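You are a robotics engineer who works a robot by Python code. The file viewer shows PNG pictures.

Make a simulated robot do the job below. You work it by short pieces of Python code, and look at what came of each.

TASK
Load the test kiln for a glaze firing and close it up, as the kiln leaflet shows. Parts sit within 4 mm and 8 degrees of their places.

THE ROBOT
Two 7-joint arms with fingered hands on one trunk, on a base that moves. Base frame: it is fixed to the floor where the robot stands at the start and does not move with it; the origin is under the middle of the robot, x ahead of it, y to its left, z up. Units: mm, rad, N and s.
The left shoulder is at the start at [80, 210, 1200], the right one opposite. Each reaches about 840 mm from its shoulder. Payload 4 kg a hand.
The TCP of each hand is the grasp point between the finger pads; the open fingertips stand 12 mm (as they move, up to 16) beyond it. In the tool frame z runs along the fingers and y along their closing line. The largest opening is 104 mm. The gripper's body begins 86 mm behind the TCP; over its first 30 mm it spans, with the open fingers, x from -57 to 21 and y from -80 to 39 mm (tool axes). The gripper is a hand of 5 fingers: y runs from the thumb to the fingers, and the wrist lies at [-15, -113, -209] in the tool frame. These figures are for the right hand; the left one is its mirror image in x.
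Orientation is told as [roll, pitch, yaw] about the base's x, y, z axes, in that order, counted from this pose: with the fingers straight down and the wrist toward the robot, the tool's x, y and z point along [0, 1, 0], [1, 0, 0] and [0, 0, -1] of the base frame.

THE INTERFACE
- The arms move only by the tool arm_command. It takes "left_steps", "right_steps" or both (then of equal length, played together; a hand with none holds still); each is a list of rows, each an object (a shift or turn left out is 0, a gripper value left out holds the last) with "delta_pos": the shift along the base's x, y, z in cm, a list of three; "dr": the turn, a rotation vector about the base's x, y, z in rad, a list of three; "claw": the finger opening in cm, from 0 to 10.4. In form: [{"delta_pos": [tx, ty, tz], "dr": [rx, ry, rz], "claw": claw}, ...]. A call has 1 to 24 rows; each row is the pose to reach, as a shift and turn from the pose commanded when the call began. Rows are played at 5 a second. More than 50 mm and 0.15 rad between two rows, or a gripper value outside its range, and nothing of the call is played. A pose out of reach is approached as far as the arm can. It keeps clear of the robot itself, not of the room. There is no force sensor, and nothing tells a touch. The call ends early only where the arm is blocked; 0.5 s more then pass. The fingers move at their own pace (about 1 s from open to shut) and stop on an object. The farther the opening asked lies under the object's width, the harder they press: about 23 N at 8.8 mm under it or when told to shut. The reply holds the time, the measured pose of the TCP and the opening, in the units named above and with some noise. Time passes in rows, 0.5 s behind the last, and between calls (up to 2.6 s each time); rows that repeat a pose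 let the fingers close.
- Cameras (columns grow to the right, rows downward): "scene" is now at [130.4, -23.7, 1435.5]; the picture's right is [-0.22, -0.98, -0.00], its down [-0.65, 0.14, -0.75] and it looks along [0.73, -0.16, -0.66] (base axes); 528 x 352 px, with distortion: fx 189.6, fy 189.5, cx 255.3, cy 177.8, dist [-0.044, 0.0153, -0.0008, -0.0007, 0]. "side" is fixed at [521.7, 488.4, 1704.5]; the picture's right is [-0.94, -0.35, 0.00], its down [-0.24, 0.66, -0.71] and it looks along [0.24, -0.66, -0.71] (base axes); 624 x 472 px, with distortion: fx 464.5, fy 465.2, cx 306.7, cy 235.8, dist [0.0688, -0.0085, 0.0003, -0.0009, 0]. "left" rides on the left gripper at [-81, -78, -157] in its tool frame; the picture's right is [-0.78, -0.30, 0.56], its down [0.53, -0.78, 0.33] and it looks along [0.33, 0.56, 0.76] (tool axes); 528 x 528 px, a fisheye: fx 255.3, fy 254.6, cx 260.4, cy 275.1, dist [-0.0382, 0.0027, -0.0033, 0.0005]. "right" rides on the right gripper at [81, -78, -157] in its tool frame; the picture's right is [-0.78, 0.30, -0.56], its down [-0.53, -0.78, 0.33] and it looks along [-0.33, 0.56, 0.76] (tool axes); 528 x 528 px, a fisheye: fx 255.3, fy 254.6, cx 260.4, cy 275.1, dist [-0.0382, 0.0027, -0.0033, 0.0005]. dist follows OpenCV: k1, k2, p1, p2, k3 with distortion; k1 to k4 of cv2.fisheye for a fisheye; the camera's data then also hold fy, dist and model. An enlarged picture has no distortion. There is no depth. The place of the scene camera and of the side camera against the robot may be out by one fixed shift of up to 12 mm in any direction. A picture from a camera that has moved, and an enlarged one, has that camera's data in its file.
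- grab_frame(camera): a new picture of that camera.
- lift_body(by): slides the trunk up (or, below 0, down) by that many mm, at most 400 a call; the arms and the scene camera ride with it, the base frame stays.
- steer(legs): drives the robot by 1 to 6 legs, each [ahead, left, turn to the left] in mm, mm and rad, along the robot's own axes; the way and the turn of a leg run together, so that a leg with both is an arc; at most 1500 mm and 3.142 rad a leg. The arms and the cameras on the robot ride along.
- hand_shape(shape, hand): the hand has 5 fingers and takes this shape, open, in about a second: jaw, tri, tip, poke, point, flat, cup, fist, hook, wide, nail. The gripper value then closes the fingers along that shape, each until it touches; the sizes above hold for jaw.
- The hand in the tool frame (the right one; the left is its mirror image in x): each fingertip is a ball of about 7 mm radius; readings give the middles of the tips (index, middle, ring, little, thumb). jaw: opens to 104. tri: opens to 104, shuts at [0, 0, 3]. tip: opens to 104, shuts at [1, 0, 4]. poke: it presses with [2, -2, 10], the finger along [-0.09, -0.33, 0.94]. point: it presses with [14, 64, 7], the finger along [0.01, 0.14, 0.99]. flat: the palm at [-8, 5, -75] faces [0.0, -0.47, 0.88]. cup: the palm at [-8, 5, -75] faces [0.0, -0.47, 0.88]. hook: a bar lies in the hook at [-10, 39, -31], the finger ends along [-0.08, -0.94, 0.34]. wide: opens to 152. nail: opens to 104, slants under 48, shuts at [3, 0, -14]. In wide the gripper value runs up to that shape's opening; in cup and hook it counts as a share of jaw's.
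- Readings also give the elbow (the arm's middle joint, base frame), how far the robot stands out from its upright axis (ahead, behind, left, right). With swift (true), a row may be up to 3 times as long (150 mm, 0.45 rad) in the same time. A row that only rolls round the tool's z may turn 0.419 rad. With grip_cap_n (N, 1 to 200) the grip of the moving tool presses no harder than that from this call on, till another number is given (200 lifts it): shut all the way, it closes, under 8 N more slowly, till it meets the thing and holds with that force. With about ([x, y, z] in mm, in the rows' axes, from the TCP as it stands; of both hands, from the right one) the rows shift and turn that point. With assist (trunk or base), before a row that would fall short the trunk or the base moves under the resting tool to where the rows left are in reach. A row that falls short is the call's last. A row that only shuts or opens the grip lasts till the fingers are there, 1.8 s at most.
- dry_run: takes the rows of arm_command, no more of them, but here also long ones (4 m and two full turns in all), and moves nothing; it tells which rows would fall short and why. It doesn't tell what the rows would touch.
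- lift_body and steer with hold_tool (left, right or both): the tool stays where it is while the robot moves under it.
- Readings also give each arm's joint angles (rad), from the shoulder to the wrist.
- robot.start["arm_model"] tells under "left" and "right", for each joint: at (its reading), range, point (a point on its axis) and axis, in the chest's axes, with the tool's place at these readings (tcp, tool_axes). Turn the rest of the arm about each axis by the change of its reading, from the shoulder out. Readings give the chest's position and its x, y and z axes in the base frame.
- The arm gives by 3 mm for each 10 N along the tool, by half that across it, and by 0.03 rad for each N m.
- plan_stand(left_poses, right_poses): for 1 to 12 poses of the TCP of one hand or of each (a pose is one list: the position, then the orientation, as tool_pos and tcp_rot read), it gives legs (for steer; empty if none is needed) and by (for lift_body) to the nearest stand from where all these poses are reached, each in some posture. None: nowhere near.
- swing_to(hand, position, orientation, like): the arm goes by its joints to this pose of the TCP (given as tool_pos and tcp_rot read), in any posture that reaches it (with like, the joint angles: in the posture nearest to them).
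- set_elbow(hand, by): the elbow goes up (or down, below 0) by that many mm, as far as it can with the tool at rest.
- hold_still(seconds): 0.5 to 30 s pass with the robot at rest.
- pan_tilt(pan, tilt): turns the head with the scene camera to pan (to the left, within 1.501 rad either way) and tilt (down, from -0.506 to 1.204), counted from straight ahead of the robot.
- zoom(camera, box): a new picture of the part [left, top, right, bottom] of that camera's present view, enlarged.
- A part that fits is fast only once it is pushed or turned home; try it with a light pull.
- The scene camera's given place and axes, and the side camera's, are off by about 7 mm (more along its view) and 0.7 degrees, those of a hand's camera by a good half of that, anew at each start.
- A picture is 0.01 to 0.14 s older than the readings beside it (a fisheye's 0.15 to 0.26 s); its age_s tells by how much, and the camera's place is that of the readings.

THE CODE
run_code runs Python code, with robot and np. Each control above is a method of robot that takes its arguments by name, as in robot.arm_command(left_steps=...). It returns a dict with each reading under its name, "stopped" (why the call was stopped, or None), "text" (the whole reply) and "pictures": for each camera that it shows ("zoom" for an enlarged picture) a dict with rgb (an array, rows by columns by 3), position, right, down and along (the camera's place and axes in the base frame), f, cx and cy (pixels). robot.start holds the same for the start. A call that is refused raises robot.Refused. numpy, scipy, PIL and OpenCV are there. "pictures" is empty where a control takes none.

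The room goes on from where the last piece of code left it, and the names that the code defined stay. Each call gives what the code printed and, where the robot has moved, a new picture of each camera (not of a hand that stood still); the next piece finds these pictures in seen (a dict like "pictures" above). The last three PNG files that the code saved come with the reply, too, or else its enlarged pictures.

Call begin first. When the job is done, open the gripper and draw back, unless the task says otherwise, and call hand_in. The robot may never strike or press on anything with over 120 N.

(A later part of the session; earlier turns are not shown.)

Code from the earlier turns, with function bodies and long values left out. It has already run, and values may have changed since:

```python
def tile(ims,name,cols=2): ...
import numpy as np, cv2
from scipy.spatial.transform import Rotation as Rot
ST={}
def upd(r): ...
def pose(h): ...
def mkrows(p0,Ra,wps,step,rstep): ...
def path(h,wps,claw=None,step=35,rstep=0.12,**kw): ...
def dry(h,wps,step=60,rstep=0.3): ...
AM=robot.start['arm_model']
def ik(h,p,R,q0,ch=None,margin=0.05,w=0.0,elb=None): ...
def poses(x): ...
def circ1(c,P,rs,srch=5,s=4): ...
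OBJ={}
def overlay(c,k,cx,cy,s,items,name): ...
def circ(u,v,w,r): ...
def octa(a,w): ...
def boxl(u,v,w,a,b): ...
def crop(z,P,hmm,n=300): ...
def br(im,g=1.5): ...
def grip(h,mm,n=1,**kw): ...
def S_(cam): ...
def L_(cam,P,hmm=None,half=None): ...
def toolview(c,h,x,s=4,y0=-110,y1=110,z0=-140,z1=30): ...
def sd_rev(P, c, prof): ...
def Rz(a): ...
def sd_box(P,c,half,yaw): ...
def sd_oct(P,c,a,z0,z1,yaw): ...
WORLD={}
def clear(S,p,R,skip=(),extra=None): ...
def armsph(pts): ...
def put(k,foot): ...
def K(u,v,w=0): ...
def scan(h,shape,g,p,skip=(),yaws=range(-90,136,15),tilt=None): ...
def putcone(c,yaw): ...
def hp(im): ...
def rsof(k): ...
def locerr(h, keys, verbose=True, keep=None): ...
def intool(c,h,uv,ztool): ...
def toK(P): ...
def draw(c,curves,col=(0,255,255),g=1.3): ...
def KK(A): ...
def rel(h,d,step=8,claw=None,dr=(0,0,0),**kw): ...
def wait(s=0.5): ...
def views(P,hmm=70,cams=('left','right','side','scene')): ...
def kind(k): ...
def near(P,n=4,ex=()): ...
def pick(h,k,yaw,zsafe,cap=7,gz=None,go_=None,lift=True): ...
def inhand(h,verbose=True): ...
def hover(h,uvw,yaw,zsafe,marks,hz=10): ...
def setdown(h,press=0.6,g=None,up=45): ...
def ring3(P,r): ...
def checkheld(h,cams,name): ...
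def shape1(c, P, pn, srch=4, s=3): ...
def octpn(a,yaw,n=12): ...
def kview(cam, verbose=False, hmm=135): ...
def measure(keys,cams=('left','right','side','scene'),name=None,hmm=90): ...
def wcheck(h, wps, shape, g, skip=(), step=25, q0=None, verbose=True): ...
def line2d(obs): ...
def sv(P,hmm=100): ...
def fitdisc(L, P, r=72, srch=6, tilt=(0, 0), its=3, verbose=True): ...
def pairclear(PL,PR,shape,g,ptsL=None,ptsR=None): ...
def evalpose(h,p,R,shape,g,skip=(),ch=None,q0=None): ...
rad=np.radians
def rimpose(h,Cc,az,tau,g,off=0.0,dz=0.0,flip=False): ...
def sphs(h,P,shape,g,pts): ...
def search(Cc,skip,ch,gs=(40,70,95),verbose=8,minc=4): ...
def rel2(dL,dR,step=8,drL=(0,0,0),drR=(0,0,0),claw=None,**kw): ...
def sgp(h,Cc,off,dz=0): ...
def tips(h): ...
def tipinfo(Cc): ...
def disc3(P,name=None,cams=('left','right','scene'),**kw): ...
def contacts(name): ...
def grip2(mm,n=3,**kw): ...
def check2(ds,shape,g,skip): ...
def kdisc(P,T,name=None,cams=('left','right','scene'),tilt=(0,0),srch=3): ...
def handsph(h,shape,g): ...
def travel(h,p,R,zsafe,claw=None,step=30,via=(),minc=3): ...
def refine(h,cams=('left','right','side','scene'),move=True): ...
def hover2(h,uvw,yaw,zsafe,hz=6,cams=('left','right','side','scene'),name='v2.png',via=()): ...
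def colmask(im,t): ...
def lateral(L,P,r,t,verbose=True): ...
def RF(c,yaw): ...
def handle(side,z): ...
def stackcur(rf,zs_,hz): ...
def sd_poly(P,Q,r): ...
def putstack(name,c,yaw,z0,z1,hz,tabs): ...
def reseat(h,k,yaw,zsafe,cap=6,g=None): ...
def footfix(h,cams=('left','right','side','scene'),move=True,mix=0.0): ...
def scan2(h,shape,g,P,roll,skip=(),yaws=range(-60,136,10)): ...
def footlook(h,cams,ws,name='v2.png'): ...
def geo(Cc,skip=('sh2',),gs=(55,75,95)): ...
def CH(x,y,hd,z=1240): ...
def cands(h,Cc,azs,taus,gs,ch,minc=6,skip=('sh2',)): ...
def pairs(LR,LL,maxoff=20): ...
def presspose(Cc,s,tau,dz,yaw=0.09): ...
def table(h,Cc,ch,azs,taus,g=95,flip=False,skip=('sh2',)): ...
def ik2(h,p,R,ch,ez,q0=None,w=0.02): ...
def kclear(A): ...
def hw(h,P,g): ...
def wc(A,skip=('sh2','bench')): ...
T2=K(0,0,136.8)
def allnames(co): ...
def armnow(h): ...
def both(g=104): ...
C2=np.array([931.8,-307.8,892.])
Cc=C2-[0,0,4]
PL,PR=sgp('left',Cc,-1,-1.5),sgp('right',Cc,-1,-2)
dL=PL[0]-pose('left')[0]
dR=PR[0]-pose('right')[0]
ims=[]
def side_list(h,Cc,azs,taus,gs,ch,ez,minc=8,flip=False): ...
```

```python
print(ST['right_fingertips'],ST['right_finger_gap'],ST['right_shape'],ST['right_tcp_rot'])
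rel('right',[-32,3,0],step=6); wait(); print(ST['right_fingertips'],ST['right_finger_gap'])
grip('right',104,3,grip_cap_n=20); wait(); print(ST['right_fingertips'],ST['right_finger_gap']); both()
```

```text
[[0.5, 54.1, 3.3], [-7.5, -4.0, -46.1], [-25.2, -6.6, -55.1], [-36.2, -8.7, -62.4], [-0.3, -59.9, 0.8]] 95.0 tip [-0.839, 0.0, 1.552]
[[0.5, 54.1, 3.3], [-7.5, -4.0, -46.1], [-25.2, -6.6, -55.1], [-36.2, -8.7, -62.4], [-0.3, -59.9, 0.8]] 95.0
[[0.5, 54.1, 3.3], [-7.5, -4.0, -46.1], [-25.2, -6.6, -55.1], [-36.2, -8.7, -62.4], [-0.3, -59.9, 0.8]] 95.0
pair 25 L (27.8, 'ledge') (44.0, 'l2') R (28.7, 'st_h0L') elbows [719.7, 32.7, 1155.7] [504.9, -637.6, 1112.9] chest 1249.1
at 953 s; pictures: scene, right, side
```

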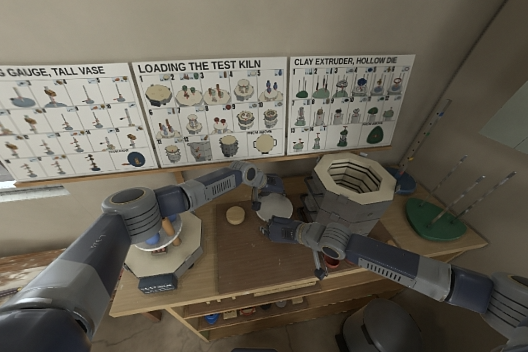

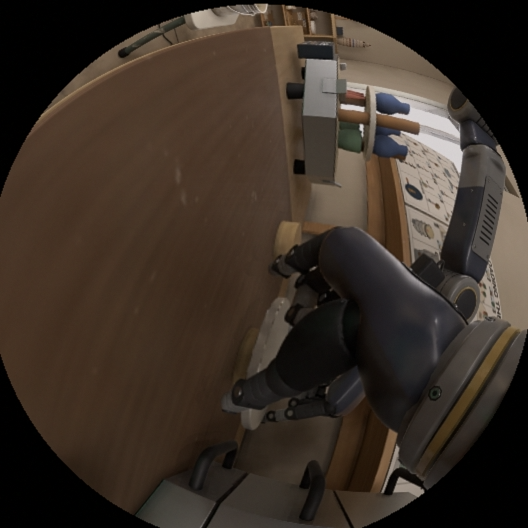

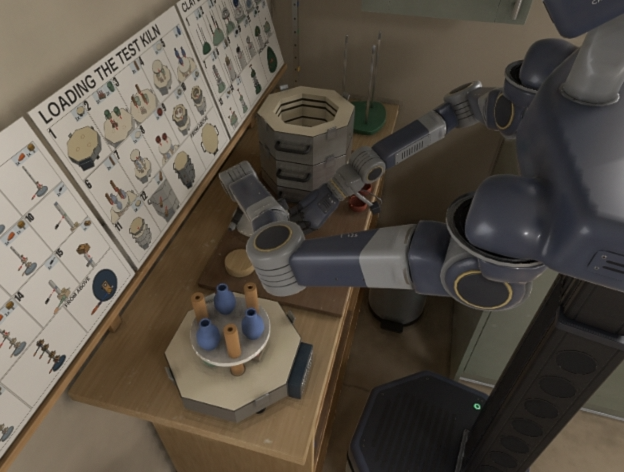

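```python
rel('right',[-15,0,5],step=8)
grip('right',70,3); wait(); print(ST['right_fingertips'],ST['right_finger_gap'])
grip('right',104,4); wait(); print(ST['right_fingertips'],ST['right_finger_gap'])
S_('left'); T=tips('right')[0]; a=L_('left',T+[-20,-10,25],60)
if ST['right_finger_gap']<100:
    upd(robot.hand_shape(shape='tip',hand='right')); wait(); print(ST['right_fingertips'],ST['right_finger_gap'])
S_('left'); b=L_('left',T+[-20,-10,25],60); tile([br(a),br(b)],'v1.png')
```

```text
[[0.0, 42.0, 4.0], [-7.5, -4.0, -46.1], [-25.2, -6.6, -55.1], [-36.2, -8.7, -62.4], [0.2, -43.0, 3.1]] 69.2
[[0.0, 57.3, 1.8], [-7.5, -4.0, -46.1], [-25.2, -6.6, -55.1], [-36.2, -8.7, -62.4], [0.3, -59.7, 1.8]] 96.5
[[0.0, 57.3, 1.8], [-7.5, -4.0, -46.1], [-25.2, -6.6, -55.1], [-36.2, -8.7, -62.4], [0.3, -59.7, 1.8]] 96.5
at 966 s; pictures: scene, right, side, v1.png
```

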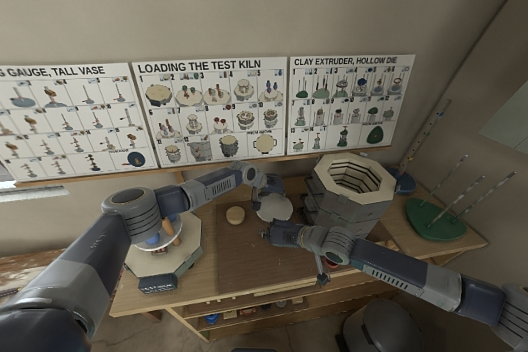

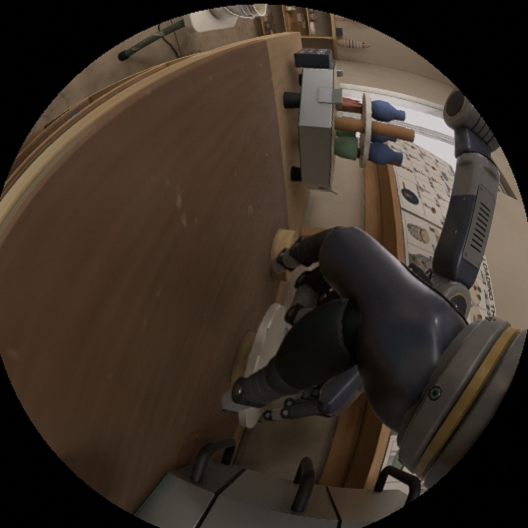

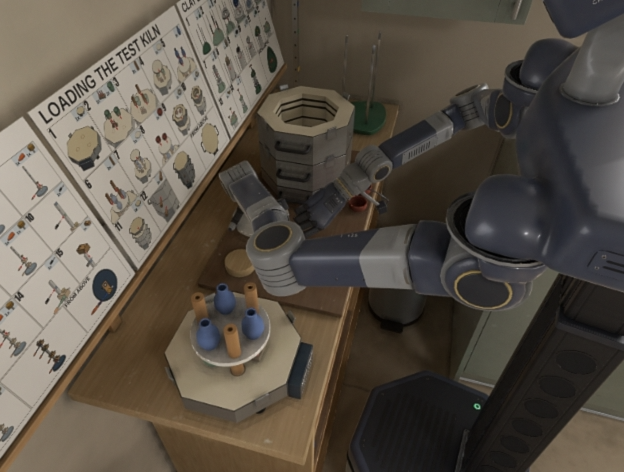

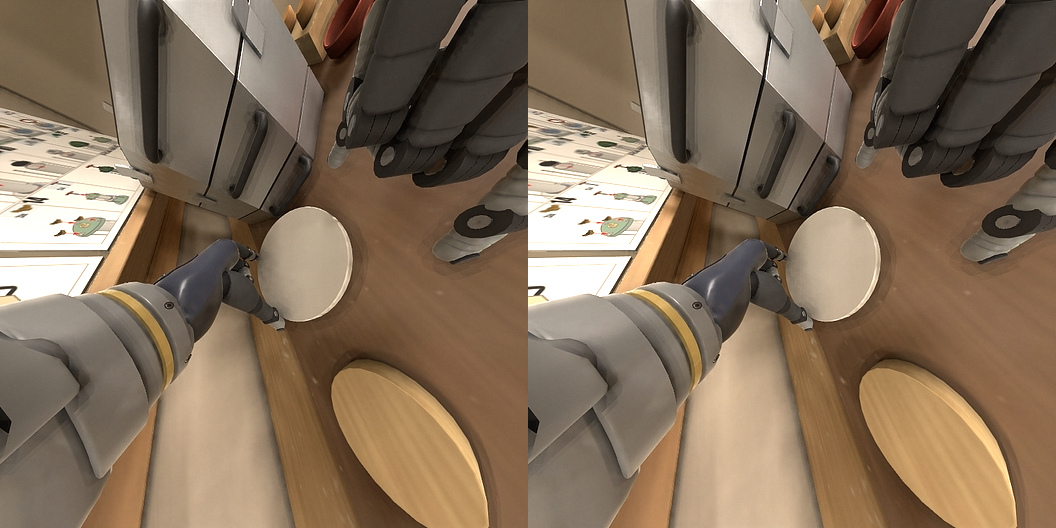

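```python
S_('right'); Pk=np.array([932.5,-308,860.5]); a=L_('right',Pk+[0,0,12],55); Pk1=np.array([919,-158.3,860.5]); b=L_('right',Pk1+[0,0,12],55)
tile([draw(a,[ring3(Pk,34),ring3([930.3,-308,884],72)],g=2),draw(b,[ring3(Pk1,34),ring3(Pk1+[0,0,24],34)],g=2)],'v1.png')
```

```text
at 968 s; pictures: v1.png
```

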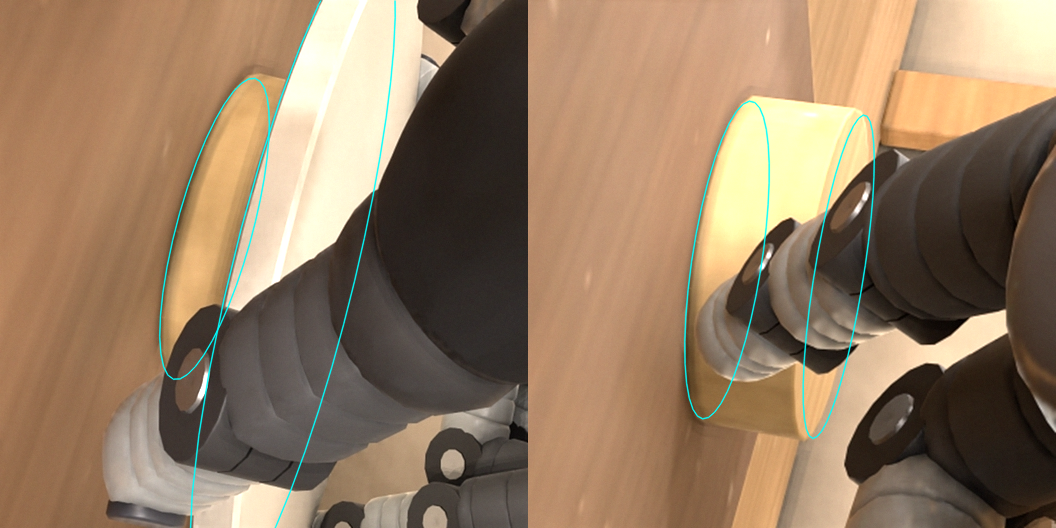

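```python
rel('right',[-8,5,-3],step=8)
rel('left',[4,0,0],step=4); rel('left',[0,0,-3.5],step=2); wait(); tipinfo(np.array([930.3,-308,888])); both()
rel('left',[-16,2.5,0],step=2); wait(); x=disc3(np.array([920,-306,892]),None,cams=('left','right','scene')); tipinfo(x[:3]-[0,0,4])
d=np.array([909.5,-303,0])-[x[0],x[1],0]; print(d)
if np.linalg.norm(d)<16:
    rel('left',d,step=2); wait(); x=disc3(np.array([909.5,-303,892]),'v1.png',cams=('left','right','scene')); tipinfo(x[:3]-[0,0,4]); both()
```

```text
left r [83.6 83.3] dz [1.5 1. ] az [-40.6  49.3] tool [[-1.2, 58.6, 1.8], [-1.1, -59.3, 1.9]] tcp [ 989.6 -303.9  891.4]
right r [129.6 124.4] dz [1.5 1.1] az [ 149.2 -156. ] tool [[0.0, 57.3, 1.8], [0.3, -59.7, 1.8]] tcp [ 816.6 -298.9  890.6]
pair 33 L (24.4, 'ledge') (45.0, 'l2') R (42.6, 'st_h0L') elbows [721.2, 26.0, 1156.7] [478.8, -639.0, 1097.8] chest 1250.8
disc [ 918.8 -305.4  891.8] slopes [0.002, -0.004] inliers 222 of 258
left r [81.  82.5] dz [-1.4  0.2] az [-41.6  51.2] tool [[-1.0, 58.5, 2.4], [0.9, -59.9, 0.7]] tcp [ 974.5 -300.9  888.7]
right r [118.5 115.2] dz [1.5 1.2] az [ 147.4 -152.6] tool [[0.0, 57.3, 1.8], [0.3, -59.7, 1.8]] tcp [ 816.6 -298.8  890.5]
[-9.3  2.4  0. ]
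disc [ 911.2 -302.2  891.9] slopes [0.008, -0.003] inliers 224 of 253
left r [80.2 78.8] dz [0.1 1.3] az [-42.7  51.5] tool [[-0.5, 58.4, 2.6], [-0.1, -58.1, 0.8]] tcp [ 964.8 -298.4  890.3]
right r [110.3 110. ] dz [1.4 1.1] az [ 146.6 -149.2] tool [[0.0, 57.3, 1.8], [0.3, -59.7, 1.8]] tcp [ 816.7 -298.8  890.5]
pair 22 L (21.6, 'puck2') (43.0, 'l2') R (42.6, 'st_h0L') elbows [722.3, 51.7, 1159.1] [478.8, -639.0, 1097.8] chest 1250.7
at 978 s; pictures: scene, right, left, side, v1.png
```

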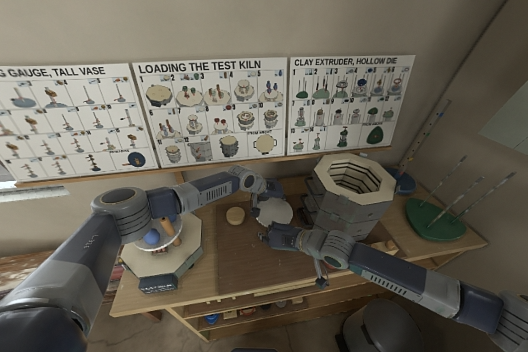

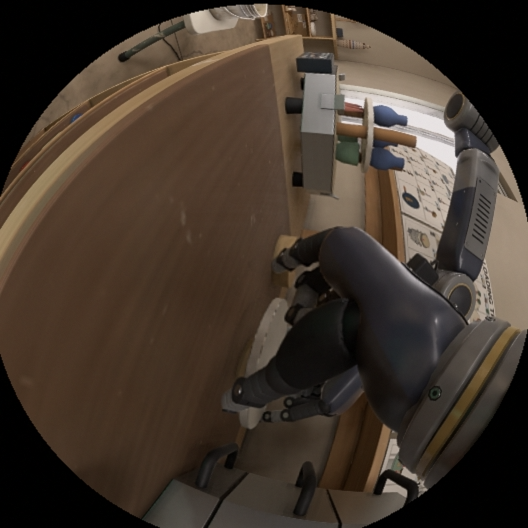

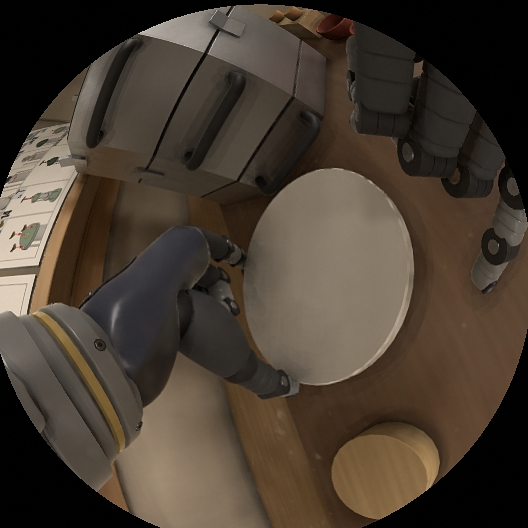

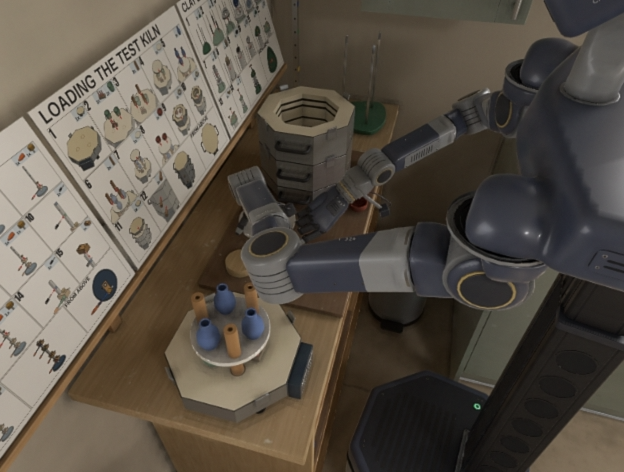

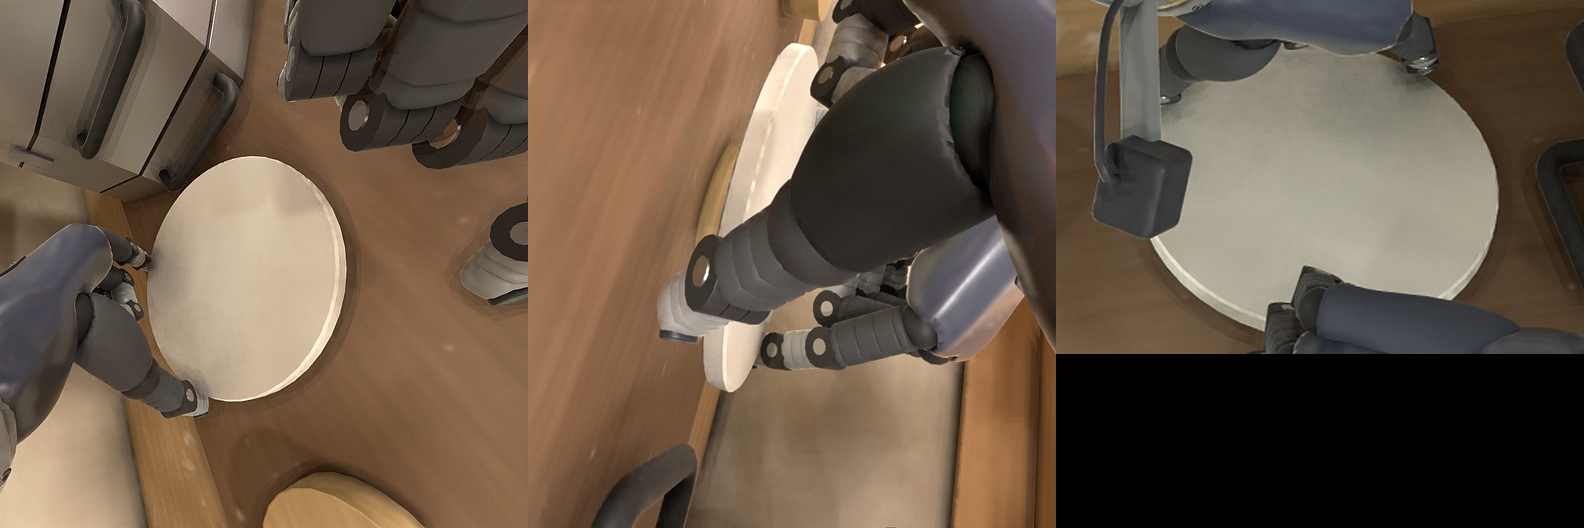

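```python
C2=np.array([911,-302.3,892.]); Cc=C2-[0,0,4]; OBJ['sh2']=C2.copy(); put('sh2',C2-[0,0,8]); print(WORLD['sh2'][1:])
SG={'right':(rad(-174),rad(48),90,True),'left':(rad(29),rad(4),97,False)}
rel('left',[6,0,0],step=3)
wp=[rimpose('left',Cc,rad(5+24*f),rad(-22+26*max(0,1.25*f-0.25)),97,8,-2) for f in(0.25,0.5,0.75,1)]
t=dry('left',wp); print(t[:60]); c=wcheck('left',wp,'tip',104,step=6,skip=('sh2',)); wcheck('left',wp,'tip',104,step=6,skip=[k for k in WORLD if k!='sh2'])
for P in wp: print(wc(hw('left',P,104)),end=' ')
```

```text
(array([ 911. , -302.3,  884. ]), [(0, 72), (8, 72)])
every row is in reach
left fingertips at the last pose, as n
clearance (3.9, 'ledge', [968.0, -272.0, 890.0]) joint margin 0.61 q [0.08, 1.25, -1.5, 0.65, 1.72, -0.81, -0.56] elbow [ 721.   41. 1156.]
clearance (4.1, 'sh2', [972.0, -294.0, 889.0]) joint margin 0.61 q [0.08, 1.25, -1.5, 0.65, 1.72, -0.81, -0.56] elbow [ 721.   41. 1156.]
(25.7, 'puck2') (24.9, 'puck2') (19.4, 'ledge') (6.7, 'ledge')
at 981 s; pictures: scene, left, side
```

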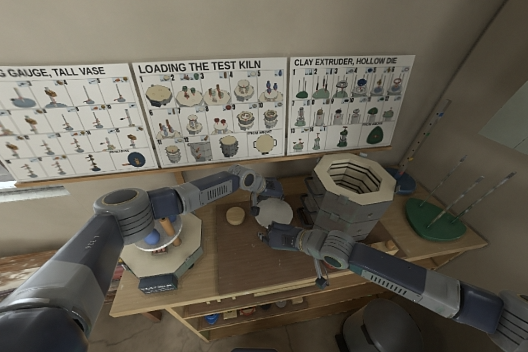

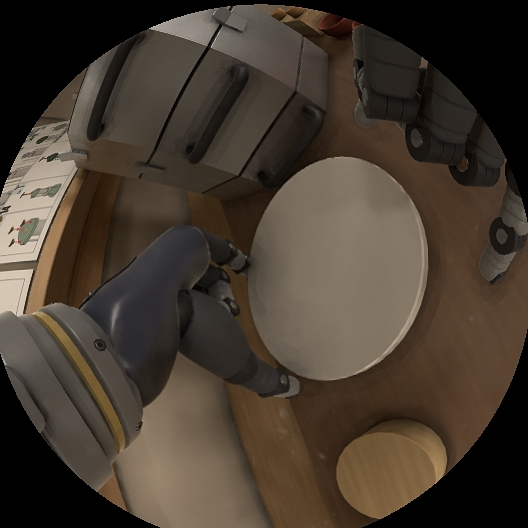

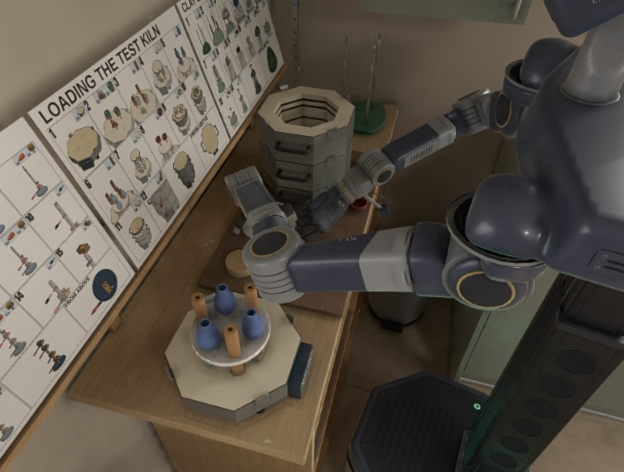

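```python
SG['left']=(rad(29),rad(3),97,False)
wp=[rimpose('left',Cc,rad(a),rad(t_),97,o,-2) for a,t_,o in((11,-20,8),(17,-14,8),(23,-8,8),(29,-2,7),(29,2,3))]
c=wcheck('left',wp,'tip',104,step=6,skip=('sh2',))
if c>10:
    path('left',wp,step=5,rstep=0.04); wait(); both()
    PR=sgp('right',Cc,6,-1.5); wp=[(PR[0]+[-12,0,0],PR[1]),PR]; c=wcheck('right',wp,'tip',104,step=6,skip=('sh2',))
    if c>12: path('right',wp,step=6,rstep=0.05); wait(); both()
    x=disc3(C2,None,cams=('left','right','scene')); tipinfo(x[:3]-[0,0,4])
    S_('scene'); S_('side'); p,R=pose('left'); W=p+R@[15,-113,-209]; tile([br(L_('scene',W,130)),br(L_('side',W,130))],'v1.png')
```

```text
clearance (15.2, 'ledge', [963.0, -274.0, 890.0]) joint margin 0.68 q [0.1, 1.26, -1.54, 0.71, 1.67, -0.77, -0.49] elbow [ 721.   46. 1158.]
pair 67 L (17.7, 'ledge') (43.0, 'l2') R (42.7, 'st_h0L') elbows [718.6, 49.2, 1159.8] [478.8, -639.0, 1097.8] chest 1250.8
clearance (22.4, 'st_h0L', [843.0, -309.0, 889.0]) joint margin 0.34 q [0.8, 1.4, -2.23, 1.63, 1.02, 0.07, -0.79] elbow [ 568. -637. 1213.]
pair 60 L (17.5, 'ledge') (43.0, 'l2') R (24.0, 'st_h0L') elbows [718.6, 49.2, 1159.8] [564.8, -639.8, 1211.8] chest 1250.8
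disc [ 906.1 -302.3  892.5] slopes [0.0, 0.0] inliers 255 of 289
left r [86.1 84.9] dz [-0.6  1. ] az [-15.4  70.4] tool [[-1.3, 56.7, 3.5], [0.7, -59.6, 1.4]] tcp [ 962.9 -274.8  891.1]
right r [84.7 84.6] dz [-0.2 -0.6] az [ 142.  -130.5] tool [[0.0, 57.3, 1.8], [0.3, -59.7, 1.8]] tcp [ 843.9 -307.3  889.4]
at 990 s; pictures: scene, right, left, side, v1.png
```

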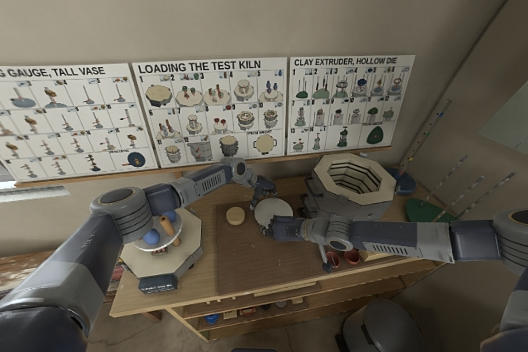

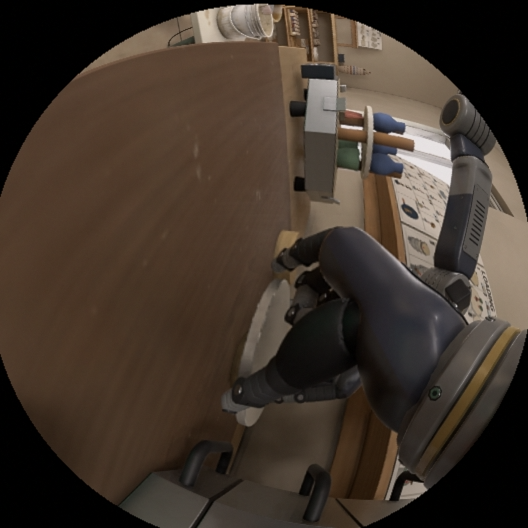

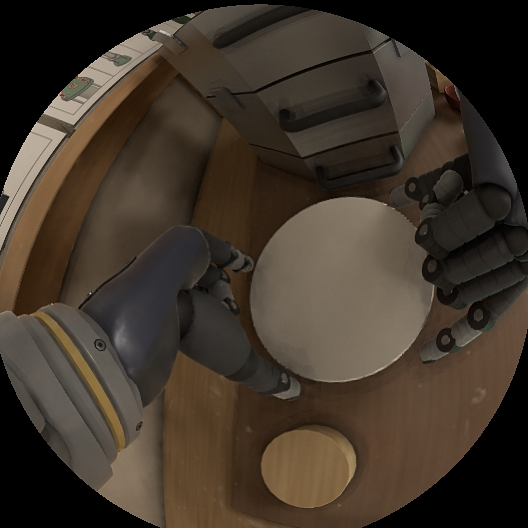

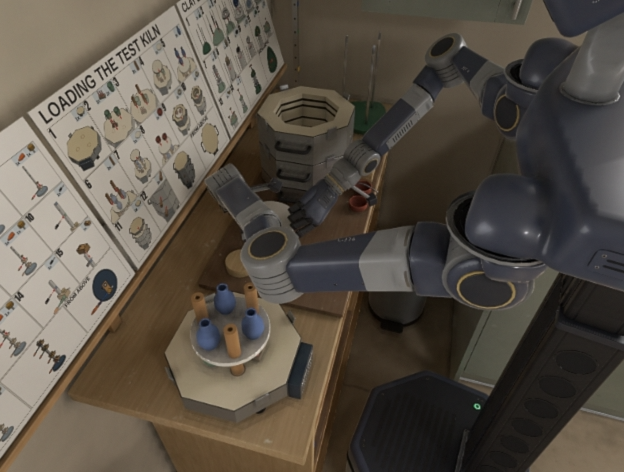

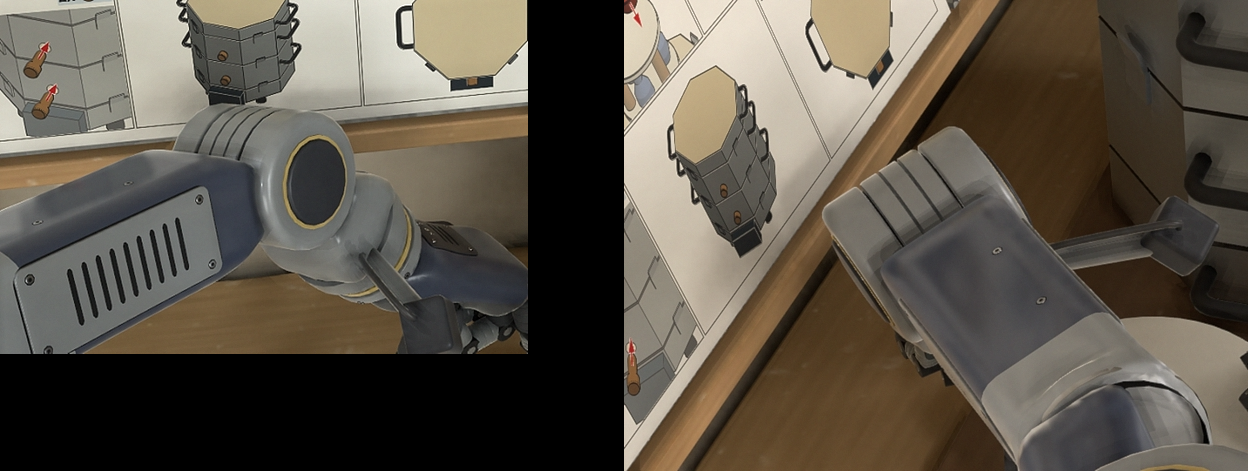

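```python
rel('right',[-12,-1,0],step=4); wait()
upd(robot.set_elbow(hand='right',by=-130)); wait(); both(); print(ST['right_joint angles'])
for cams in(('left','scene'),('left','right'),('left','right','scene')): x=disc3(np.array([908,-302.3,892]),'v1.png',cams=cams)
tipinfo(x[:3]-[0,0,4])
z=L_('left',np.array([919,-158.3,884.5]),50); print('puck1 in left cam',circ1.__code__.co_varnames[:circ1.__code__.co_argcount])
tile([draw(z,[ring3([919,-158.3,884.5],34)]),draw(L_('left',x[:3],100),[ring3(x[:3],72)]+[ring3(T,7) for h in('left','right') for T in tips(h)])],'v2.png')
```

```text
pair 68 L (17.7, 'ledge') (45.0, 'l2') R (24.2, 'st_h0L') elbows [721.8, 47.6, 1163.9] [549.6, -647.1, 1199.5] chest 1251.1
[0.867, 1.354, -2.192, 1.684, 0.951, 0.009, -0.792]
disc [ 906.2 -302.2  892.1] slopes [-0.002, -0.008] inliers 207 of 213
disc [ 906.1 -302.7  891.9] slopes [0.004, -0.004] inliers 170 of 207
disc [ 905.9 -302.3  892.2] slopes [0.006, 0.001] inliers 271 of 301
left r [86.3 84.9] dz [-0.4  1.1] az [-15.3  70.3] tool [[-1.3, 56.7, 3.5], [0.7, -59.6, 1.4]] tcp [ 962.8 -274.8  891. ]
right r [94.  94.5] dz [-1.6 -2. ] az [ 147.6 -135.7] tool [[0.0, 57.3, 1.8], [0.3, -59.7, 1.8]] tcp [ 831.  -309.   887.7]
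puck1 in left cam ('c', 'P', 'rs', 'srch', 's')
at 998 s; pictures: scene, right, side, v1.png, v2.png
```

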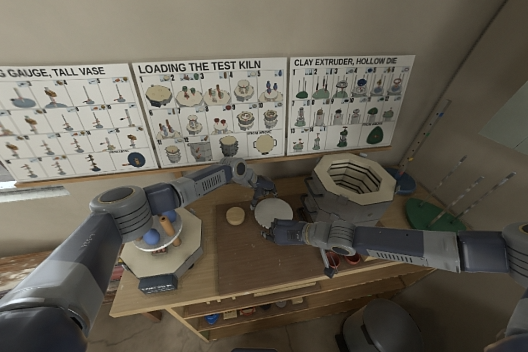

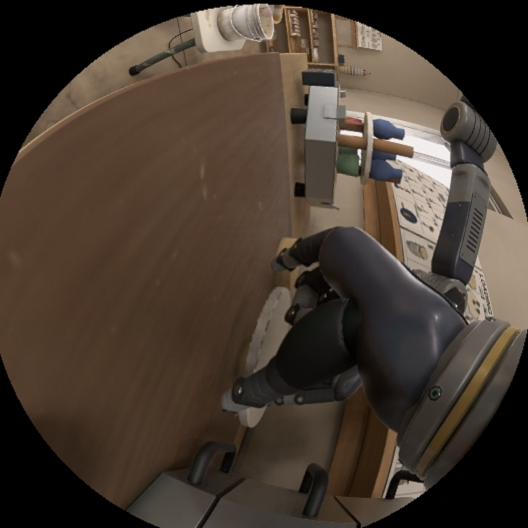

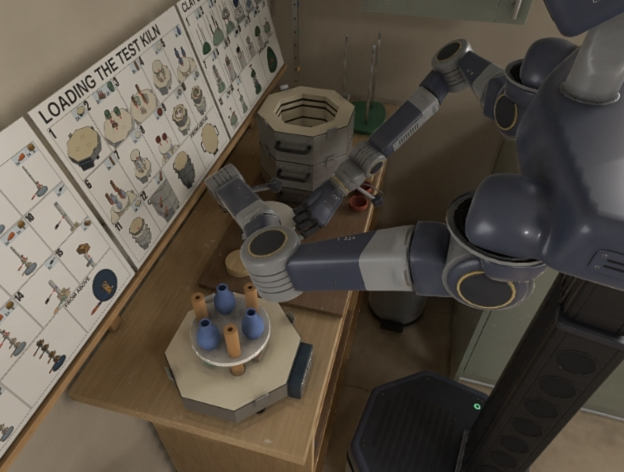

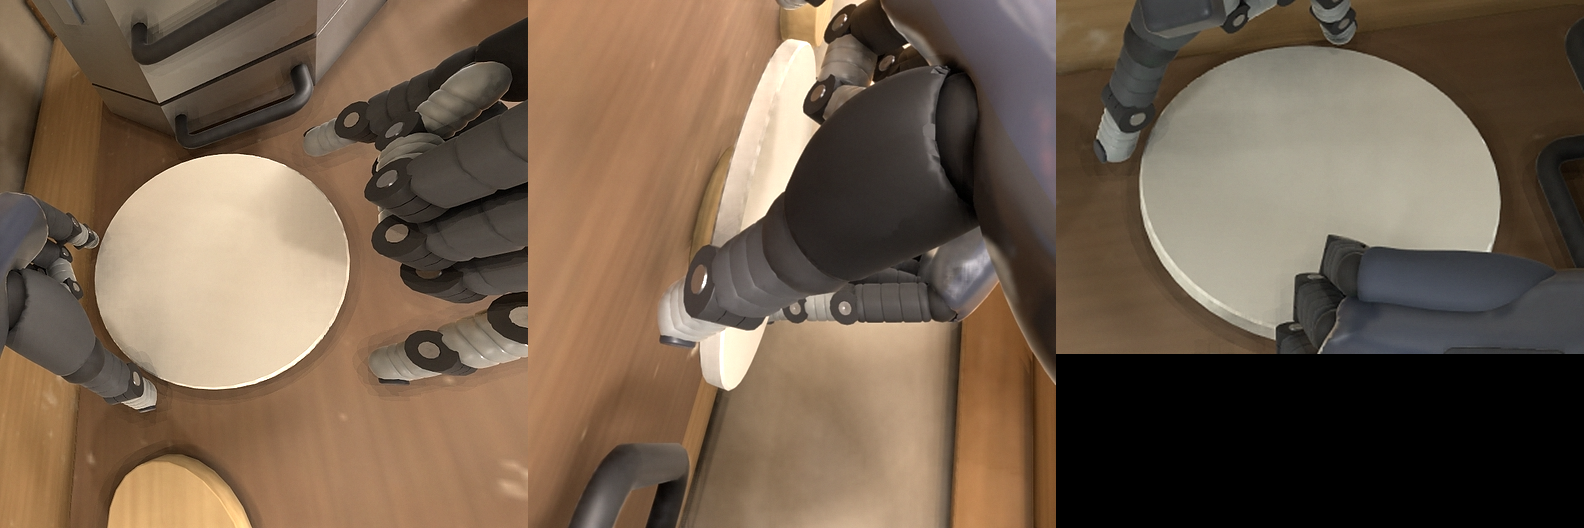

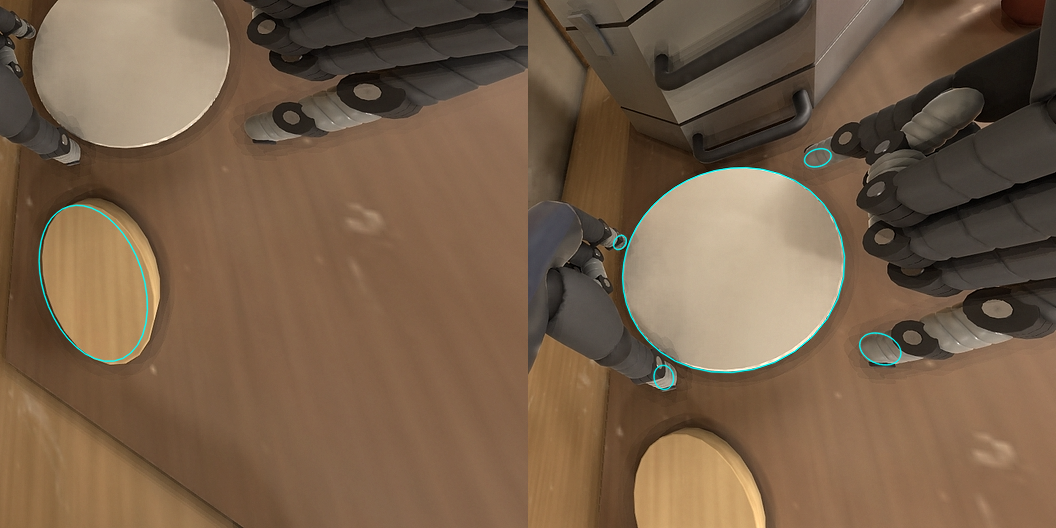

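```python
C2=np.array([906.1,-302.4,892.]); Cc=C2-[0,0,4]; OBJ['sh2']=C2.copy(); put('sh2',C2-[0,0,8])
def simcarry(PP,Cs,g=92,skip=('sh2',),step=20,q0=None):
    q={h:np.array(ST[h+'_joint angles']) if q0 is None else q0[h] for h in PP}; prev={}
    for h in PP:
        p0,Ra=pose(h)
        for p,R in mkrows(p0,Ra,[PP[h]],4,0.05): q[h],e,pts=ik(h,p,R,q[h],margin=0.0)
    c0=Cs[0]
    for a,b in zip(Cs[:-1],Cs[1:]):
        n=int(np.ceil(np.linalg.norm(b-a)/step))
        for i in range(1,n+1):
            c=a+(b-a)*i/n; o=[]; AA=[]
            for h in PP:
                p=PP[h][0]+c-c0; q2,e,pts=ik(h,p,PP[h][1],q[h],margin=0.0); A=np.vstack([hw(h,(p,PP[h][1]),g),armsph(pts)]); AA.append(A)
                o.append(f'{h[0]} dq {abs(q2-q[h]).max():.2f} q4 {q2[3]:.2f} q6 {q2[5]:.2f} elb {pts[3][2]:.0f} {wc(A,skip+("bench",))} e{e:.0f}'); q[h]=q2
            A,B=AA; print(c.round(),' | '.join(o),round((np.linalg.norm(A[:,None,:3]-B[None,:,:3],axis=2)-A[:,None,3]-B[None,:,3]).min()))
    return q
SG={'right':(rad(-174),rad(48),92,True),'left':(rad(29),rad(4),95,False)}
PP={h:sgp(h,Cc,-1,-2) for h in('left','right')}
Cs=[Cc,Cc+[0,0,14],Cc+[-40,10,22],np.array([840,-250,1000.]),np.array([820,-180,1078.]),T2+[0,0,21],T2-[0,0,4]]
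_=simcarry(PP,Cs,step=25)
```

```text
[ 906. -302.  902.] l dq 0.03 q4 0.76 q6 -0.80 elb 1166 (15.5, 'puck2') e0 | r dq 0.04 q4 1.65 q6 0.06 elb 1225 (26.3, 'st_t11') e0 63
[ 886. -297.  906.] l dq 0.15 q4 0.90 q6 -0.77 elb 1170 (12.1, 'puck2') e0 | r dq 0.09 q4 1.74 q6 -0.03 elb 1205 (42.1, 'st_h0L') e0 63
[ 866. -292.  910.] l dq 0.13 q4 1.04 q6 -0.75 elb 1174 (16.1, 'puck2') e0 | r dq 0.08 q4 1.81 q6 -0.12 elb 1185 (55.9, 'st_h0L') e0 63
[ 861. -284.  928.] l dq 0.07 q4 1.11 q6 -0.78 elb 1184 (34.1, 'puck2') e0 | r dq 0.07 q4 1.87 q6 -0.19 elb 1184 (65.0, 'st_h1L') e0 63
[ 856. -275.  946.] l dq 0.06 q4 1.17 q6 -0.80 elb 1194 (36.0, 'ledge') e0 | r dq 0.07 q4 1.93 q6 -0.26 elb 1183 (70.9, 'st_h1L') e0 63
[ 850. -267.  964.] l dq 0.06 q4 1.23 q6 -0.83 elb 1204 (39.2, 'ledge') e0 | r dq 0.07 q4 1.98 q6 -0.33 elb 1183 (80.1, 'st_h1L') e0 63
[ 845. -258.  982.] l dq 0.05 q4 1.28 q6 -0.86 elb 1214 (43.7, 'ledge') e0 | r dq 0.07 q4 2.03 q6 -0.40 elb 1184 (92.6, 'st_h1L') e0 63
[ 840. -250. 1000.] l dq 0.05 q4 1.33 q6 -0.88 elb 1223 (48.2, 'ledge') e0 | r dq 0.06 q4 2.07 q6 -0.46 elb 1186 (106.4, 'st_h2L') e0 63
[ 836. -236. 1016.] l dq 0.05 q4 1.38 q6 -0.91 elb 1231 (51.0, 'ledge') e0 | r dq 0.08 q4 2.10 q6 -0.54 elb 1183 (116.5, 'st_h2L') e0 63
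[ 832. -222. 1031.] l dq 0.05 q4 1.42 q6 -0.94 elb 1238 (53.8, 'ledge') e0 | r dq 0.07 q4 2.13 q6 -0.62 elb 1183 (128.5, 'st_h2L') e0 63
[ 828. -208. 1047.] l dq 0.05 q4 1.45 q6 -0.97 elb 1245 (57.2, 'ledge') e0 | r dq 0.07 q4 2.15 q6 -0.69 elb 1185 (142.2, 'st_h2L') e0 63
[ 824. -194. 1062.] l dq 0.04 q4 1.48 q6 -1.01 elb 1251 (61.9, 'ledge') e0 | r dq 0.07 q4 2.16 q6 -0.75 elb 1190 (152.2, 'l2') e0 63
[ 820. -180. 1078.] l dq 0.04 q4 1.50 q6 -1.04 elb 1258 (66.7, 'ledge') e0 | r dq 0.07 q4 2.16 q6 -0.82 elb 1197 (142.5, 'l2') e0 63
[ 819. -157. 1078.] l dq 0.06 q4 1.52 q6 -1.06 elb 1254 (65.3, 'ledge') e0 | r dq 0.10 q4 2.14 q6 -0.87 elb 1192 (121.5, 'l2') e0 63
[ 819. -134. 1078.] l dq 0.06 q4 1.53 q6 -1.09 elb 1250 (63.9, 'ledge') e0 | r dq 0.10 q4 2.10 q6 -0.92 elb 1189 (101.2, 'l2') e0 63
[ 818. -111. 1078.] l dq 0.06 q4 1.53 q6 -1.11 elb 1247 (62.5, 'ledge') e0 | r dq 0.10 q4 2.06 q6 -0.95 elb 1187 (81.6, 'l2') e0 63
[ 818.  -88. 1078.] l dq 0.06 q4 1.53 q6 -1.14 elb 1243 (47.7, 'v3') e0 | r dq 0.09 q4 2.01 q6 -0.99 elb 1186 (62.2, 'l2') e0 63
[ 817.  -65. 1078.] l dq 0.06 q4 1.52 q6 -1.17 elb 1240 (33.8, 'v3') e0 | r dq 0.09 q4 1.96 q6 -1.01 elb 1186 (45.2, 'l2') e0 63
[ 817.  -42. 1078.] l dq 0.06 q4 1.51 q6 -1.20 elb 1236 (29.7, 'v3') e0 | r dq 0.09 q4 1.90 q6 -1.03 elb 1187 (33.3, 'l2') e0 63
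[ 816.  -19. 1078.] l dq 0.06 q4 1.49 q6 -1.23 elb 1233 (28.6, 'l1') e0 | r dq 0.08 q4 1.84 q6 -1.04 elb 1188 (29.8, 'l2') e0 63
[ 816.    3. 1078.] l dq 0.06 q4 1.46 q6 -1.26 elb 1231 (24.1, 'l1') e0 | r dq 0.08 q4 1.77 q6 -1.04 elb 1189 (31.9, 'v2') e0 63
[ 815.   26. 1078.] l dq 0.06 q4 1.43 q6 -1.30 elb 1229 (29.6, 'l1') e0 | r dq 0.08 q4 1.70 q6 -1.04 elb 1191 (30.1, 'v2') e0 63
[ 815.   49. 1078.] l dq 0.06 q4 1.40 q6 -1.33 elb 1227 (29.6, 'v1') e0 | r dq 0.08 q4 1.62 q6 -1.04 elb 1193 (29.8, 'l3') e0 63
[ 814.   72. 1078.] l dq 0.06 q4 1.35 q6 -1.37 elb 1226 (27.4, 'l1') e0 | r dq 0.08 q4 1.54 q6 -1.03 elb 1196 (25.8, 'l2') e0 63
[ 814.   72. 1053.] l dq 0.05 q4 1.36 q6 -1.33 elb 1213 (15.4, 'l1') e0 | r dq 0.06 q4 1.53 q6 -1.00 elb 1181 (12.2, 'l2') e0 63
at 998 s; pictures: none, as the robot has not moved
```

```python
def tipfix(h,Cc,dzt):  # shift that puts the two tips' mean height at dzt
    return dzt-(tips(h)[:,2].mean()-Cc[2])
PR=sgp('right',Cc,-1.5,-2); d=PR[0]-pose('right')[0]; d[2]=tipfix('right',Cc,0.2); print(d)
rel('right',d,step=2); wait(); tipinfo(Cc)
PL=sgp('left',Cc,0,-2); p,R=pose('left'); d=PL[0]-p; d[2]=tipfix('left',Cc,-1.5); print(d)
rel('left',d,step=1.5,dr=Rot.from_matrix(PL[1]@R.T).as_rotvec()); wait(); tipinfo(Cc)
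x=disc3(C2,None,cams=('left','scene'),srch=4)
grip2(0,5,grip_cap_n=7); wait(); tipinfo(Cc); print(ST['left_finger_gap'],ST['right_finger_gap'])
x=disc3(C2,None,cams=('left','right','scene'),srch=4)
ims=[]
for h,cams in(('left',('left','scene')),('right',('left','right'))):
    for T in tips(h):
        for cam in cams: ims.append(br(crop(L_(cam,T,30),T,25,330)))
tile(ims,'v1.png',4)
```

```text
[15.7  0.9  1.8]
left r [86.1 85. ] dz [-0.1  1.4] az [-15.3  70.4] tool [[-1.3, 56.7, 3.5], [0.7, -59.6, 1.4]] tcp [ 962.9 -274.8  891.1]
right r [82.4 84.3] dz [0.6 0.1] az [ 141.8 -129. ] tool [[0.0, 57.3, 1.8], [0.3, -59.7, 1.8]] tcp [ 845.8 -308.6  889.7]
[-6.4 -0.2 -2.2]
left r [80.8 83.5] dz [-1.7  0.9] az [-16.3  73.8] tool [[-1.3, 56.7, 3.5], [0.7, -59.6, 1.4]] tcp [ 957.6 -274.7  890. ]
right r [82.5 84.3] dz [0.6 0.1] az [ 141.9 -129.1] tool [[0.0, 57.3, 1.8], [0.3, -59.7, 1.8]] tcp [ 845.7 -308.6  889.7]
disc [ 907.3 -302.   892.1] slopes [0.003, -0.023] inliers 152 of 198
left r [76.7 78. ] dz [-2.3 -1.2] az [-7.8 64.9] tool [[0.5, 46.2, 5.1], [2.3, -45.5, 3.7]] tcp [ 959.5 -272.5  890.7]
right r [76.2 78.3] dz [-1.3 -0.7] az [ 146.7 -134.8] tool [[0.4, 46.9, 4.8], [0.9, -50.8, 2.7]] tcp [ 844.1 -307.6  890. ]
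90.9 85.4
disc [ 906.  -302.6  892.4] slopes [0.008, 0.001] inliers 251 of 281
at 1007 s; pictures: scene, right, left, side, v1.png
```

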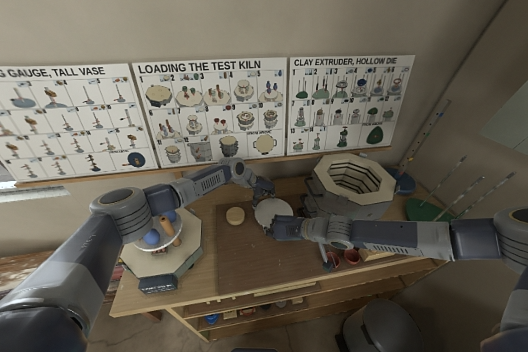

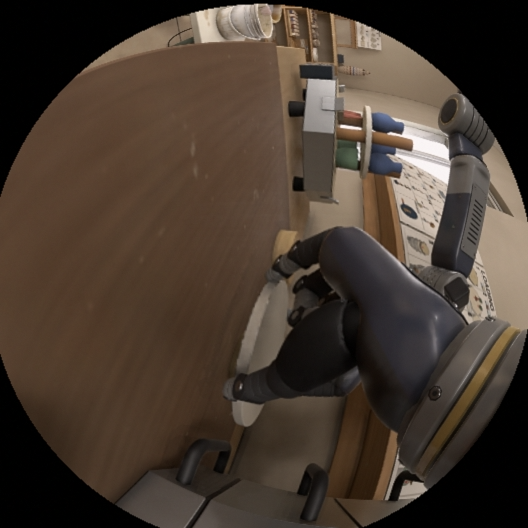

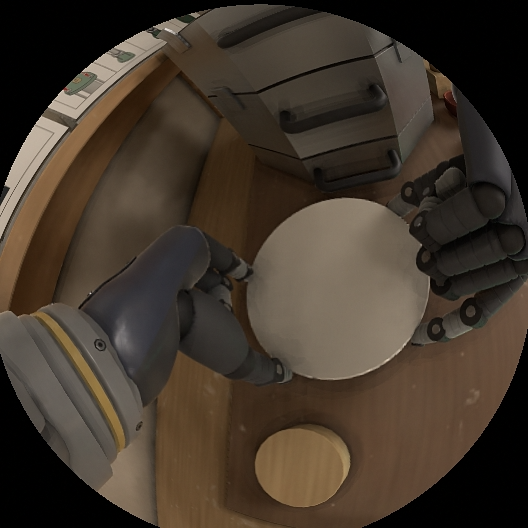

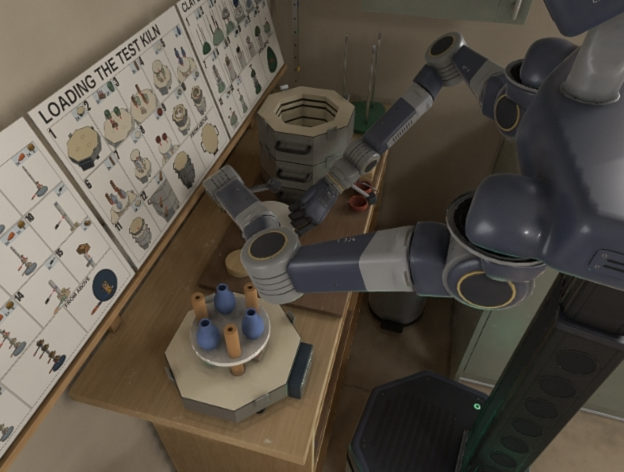

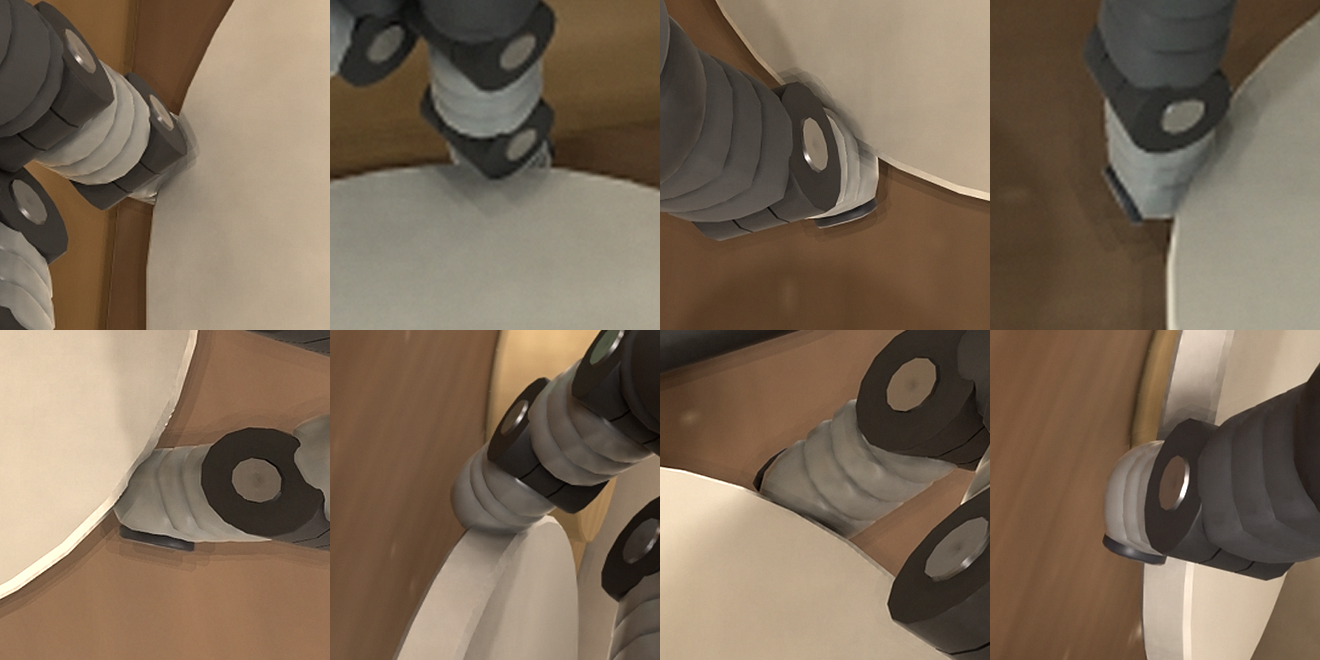

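```python
ax=np.array([np.cos(rad(17)),np.sin(rad(17)),0])
rel2(-0.5*ax,0.5*ax); rel2([0,0,7],[0,0,7],step=1.5); wait(1.5); x=disc3(C2+[0,0,5],'v1.png',cams=('left','right','scene'),srch=4); tipinfo(x[:3]-[0,0,4]); print(ST['left_finger_gap'],ST['right_finger_gap'])
```

```text
disc [ 904.7 -302.6  896.8] slopes [0.001, 0.005] inliers 248 of 280
left r [77.9 77.9] dz [-2.9 -1.7] az [-7.6 64.8] tool [[1.7, 46.4, 5.2], [2.6, -45.6, 4.2]] tcp [ 958.1 -273.   895.3]
right r [74.1 77.4] dz [-1.  -0.1] az [ 147.2 -133.4] tool [[2.3, 46.1, 5.3], [2.1, -50.7, 3.7]] tcp [ 844.9 -308.6  896.9]
91.2 85.4
at 1010 s; pictures: scene, right, left, side, v1.png
```

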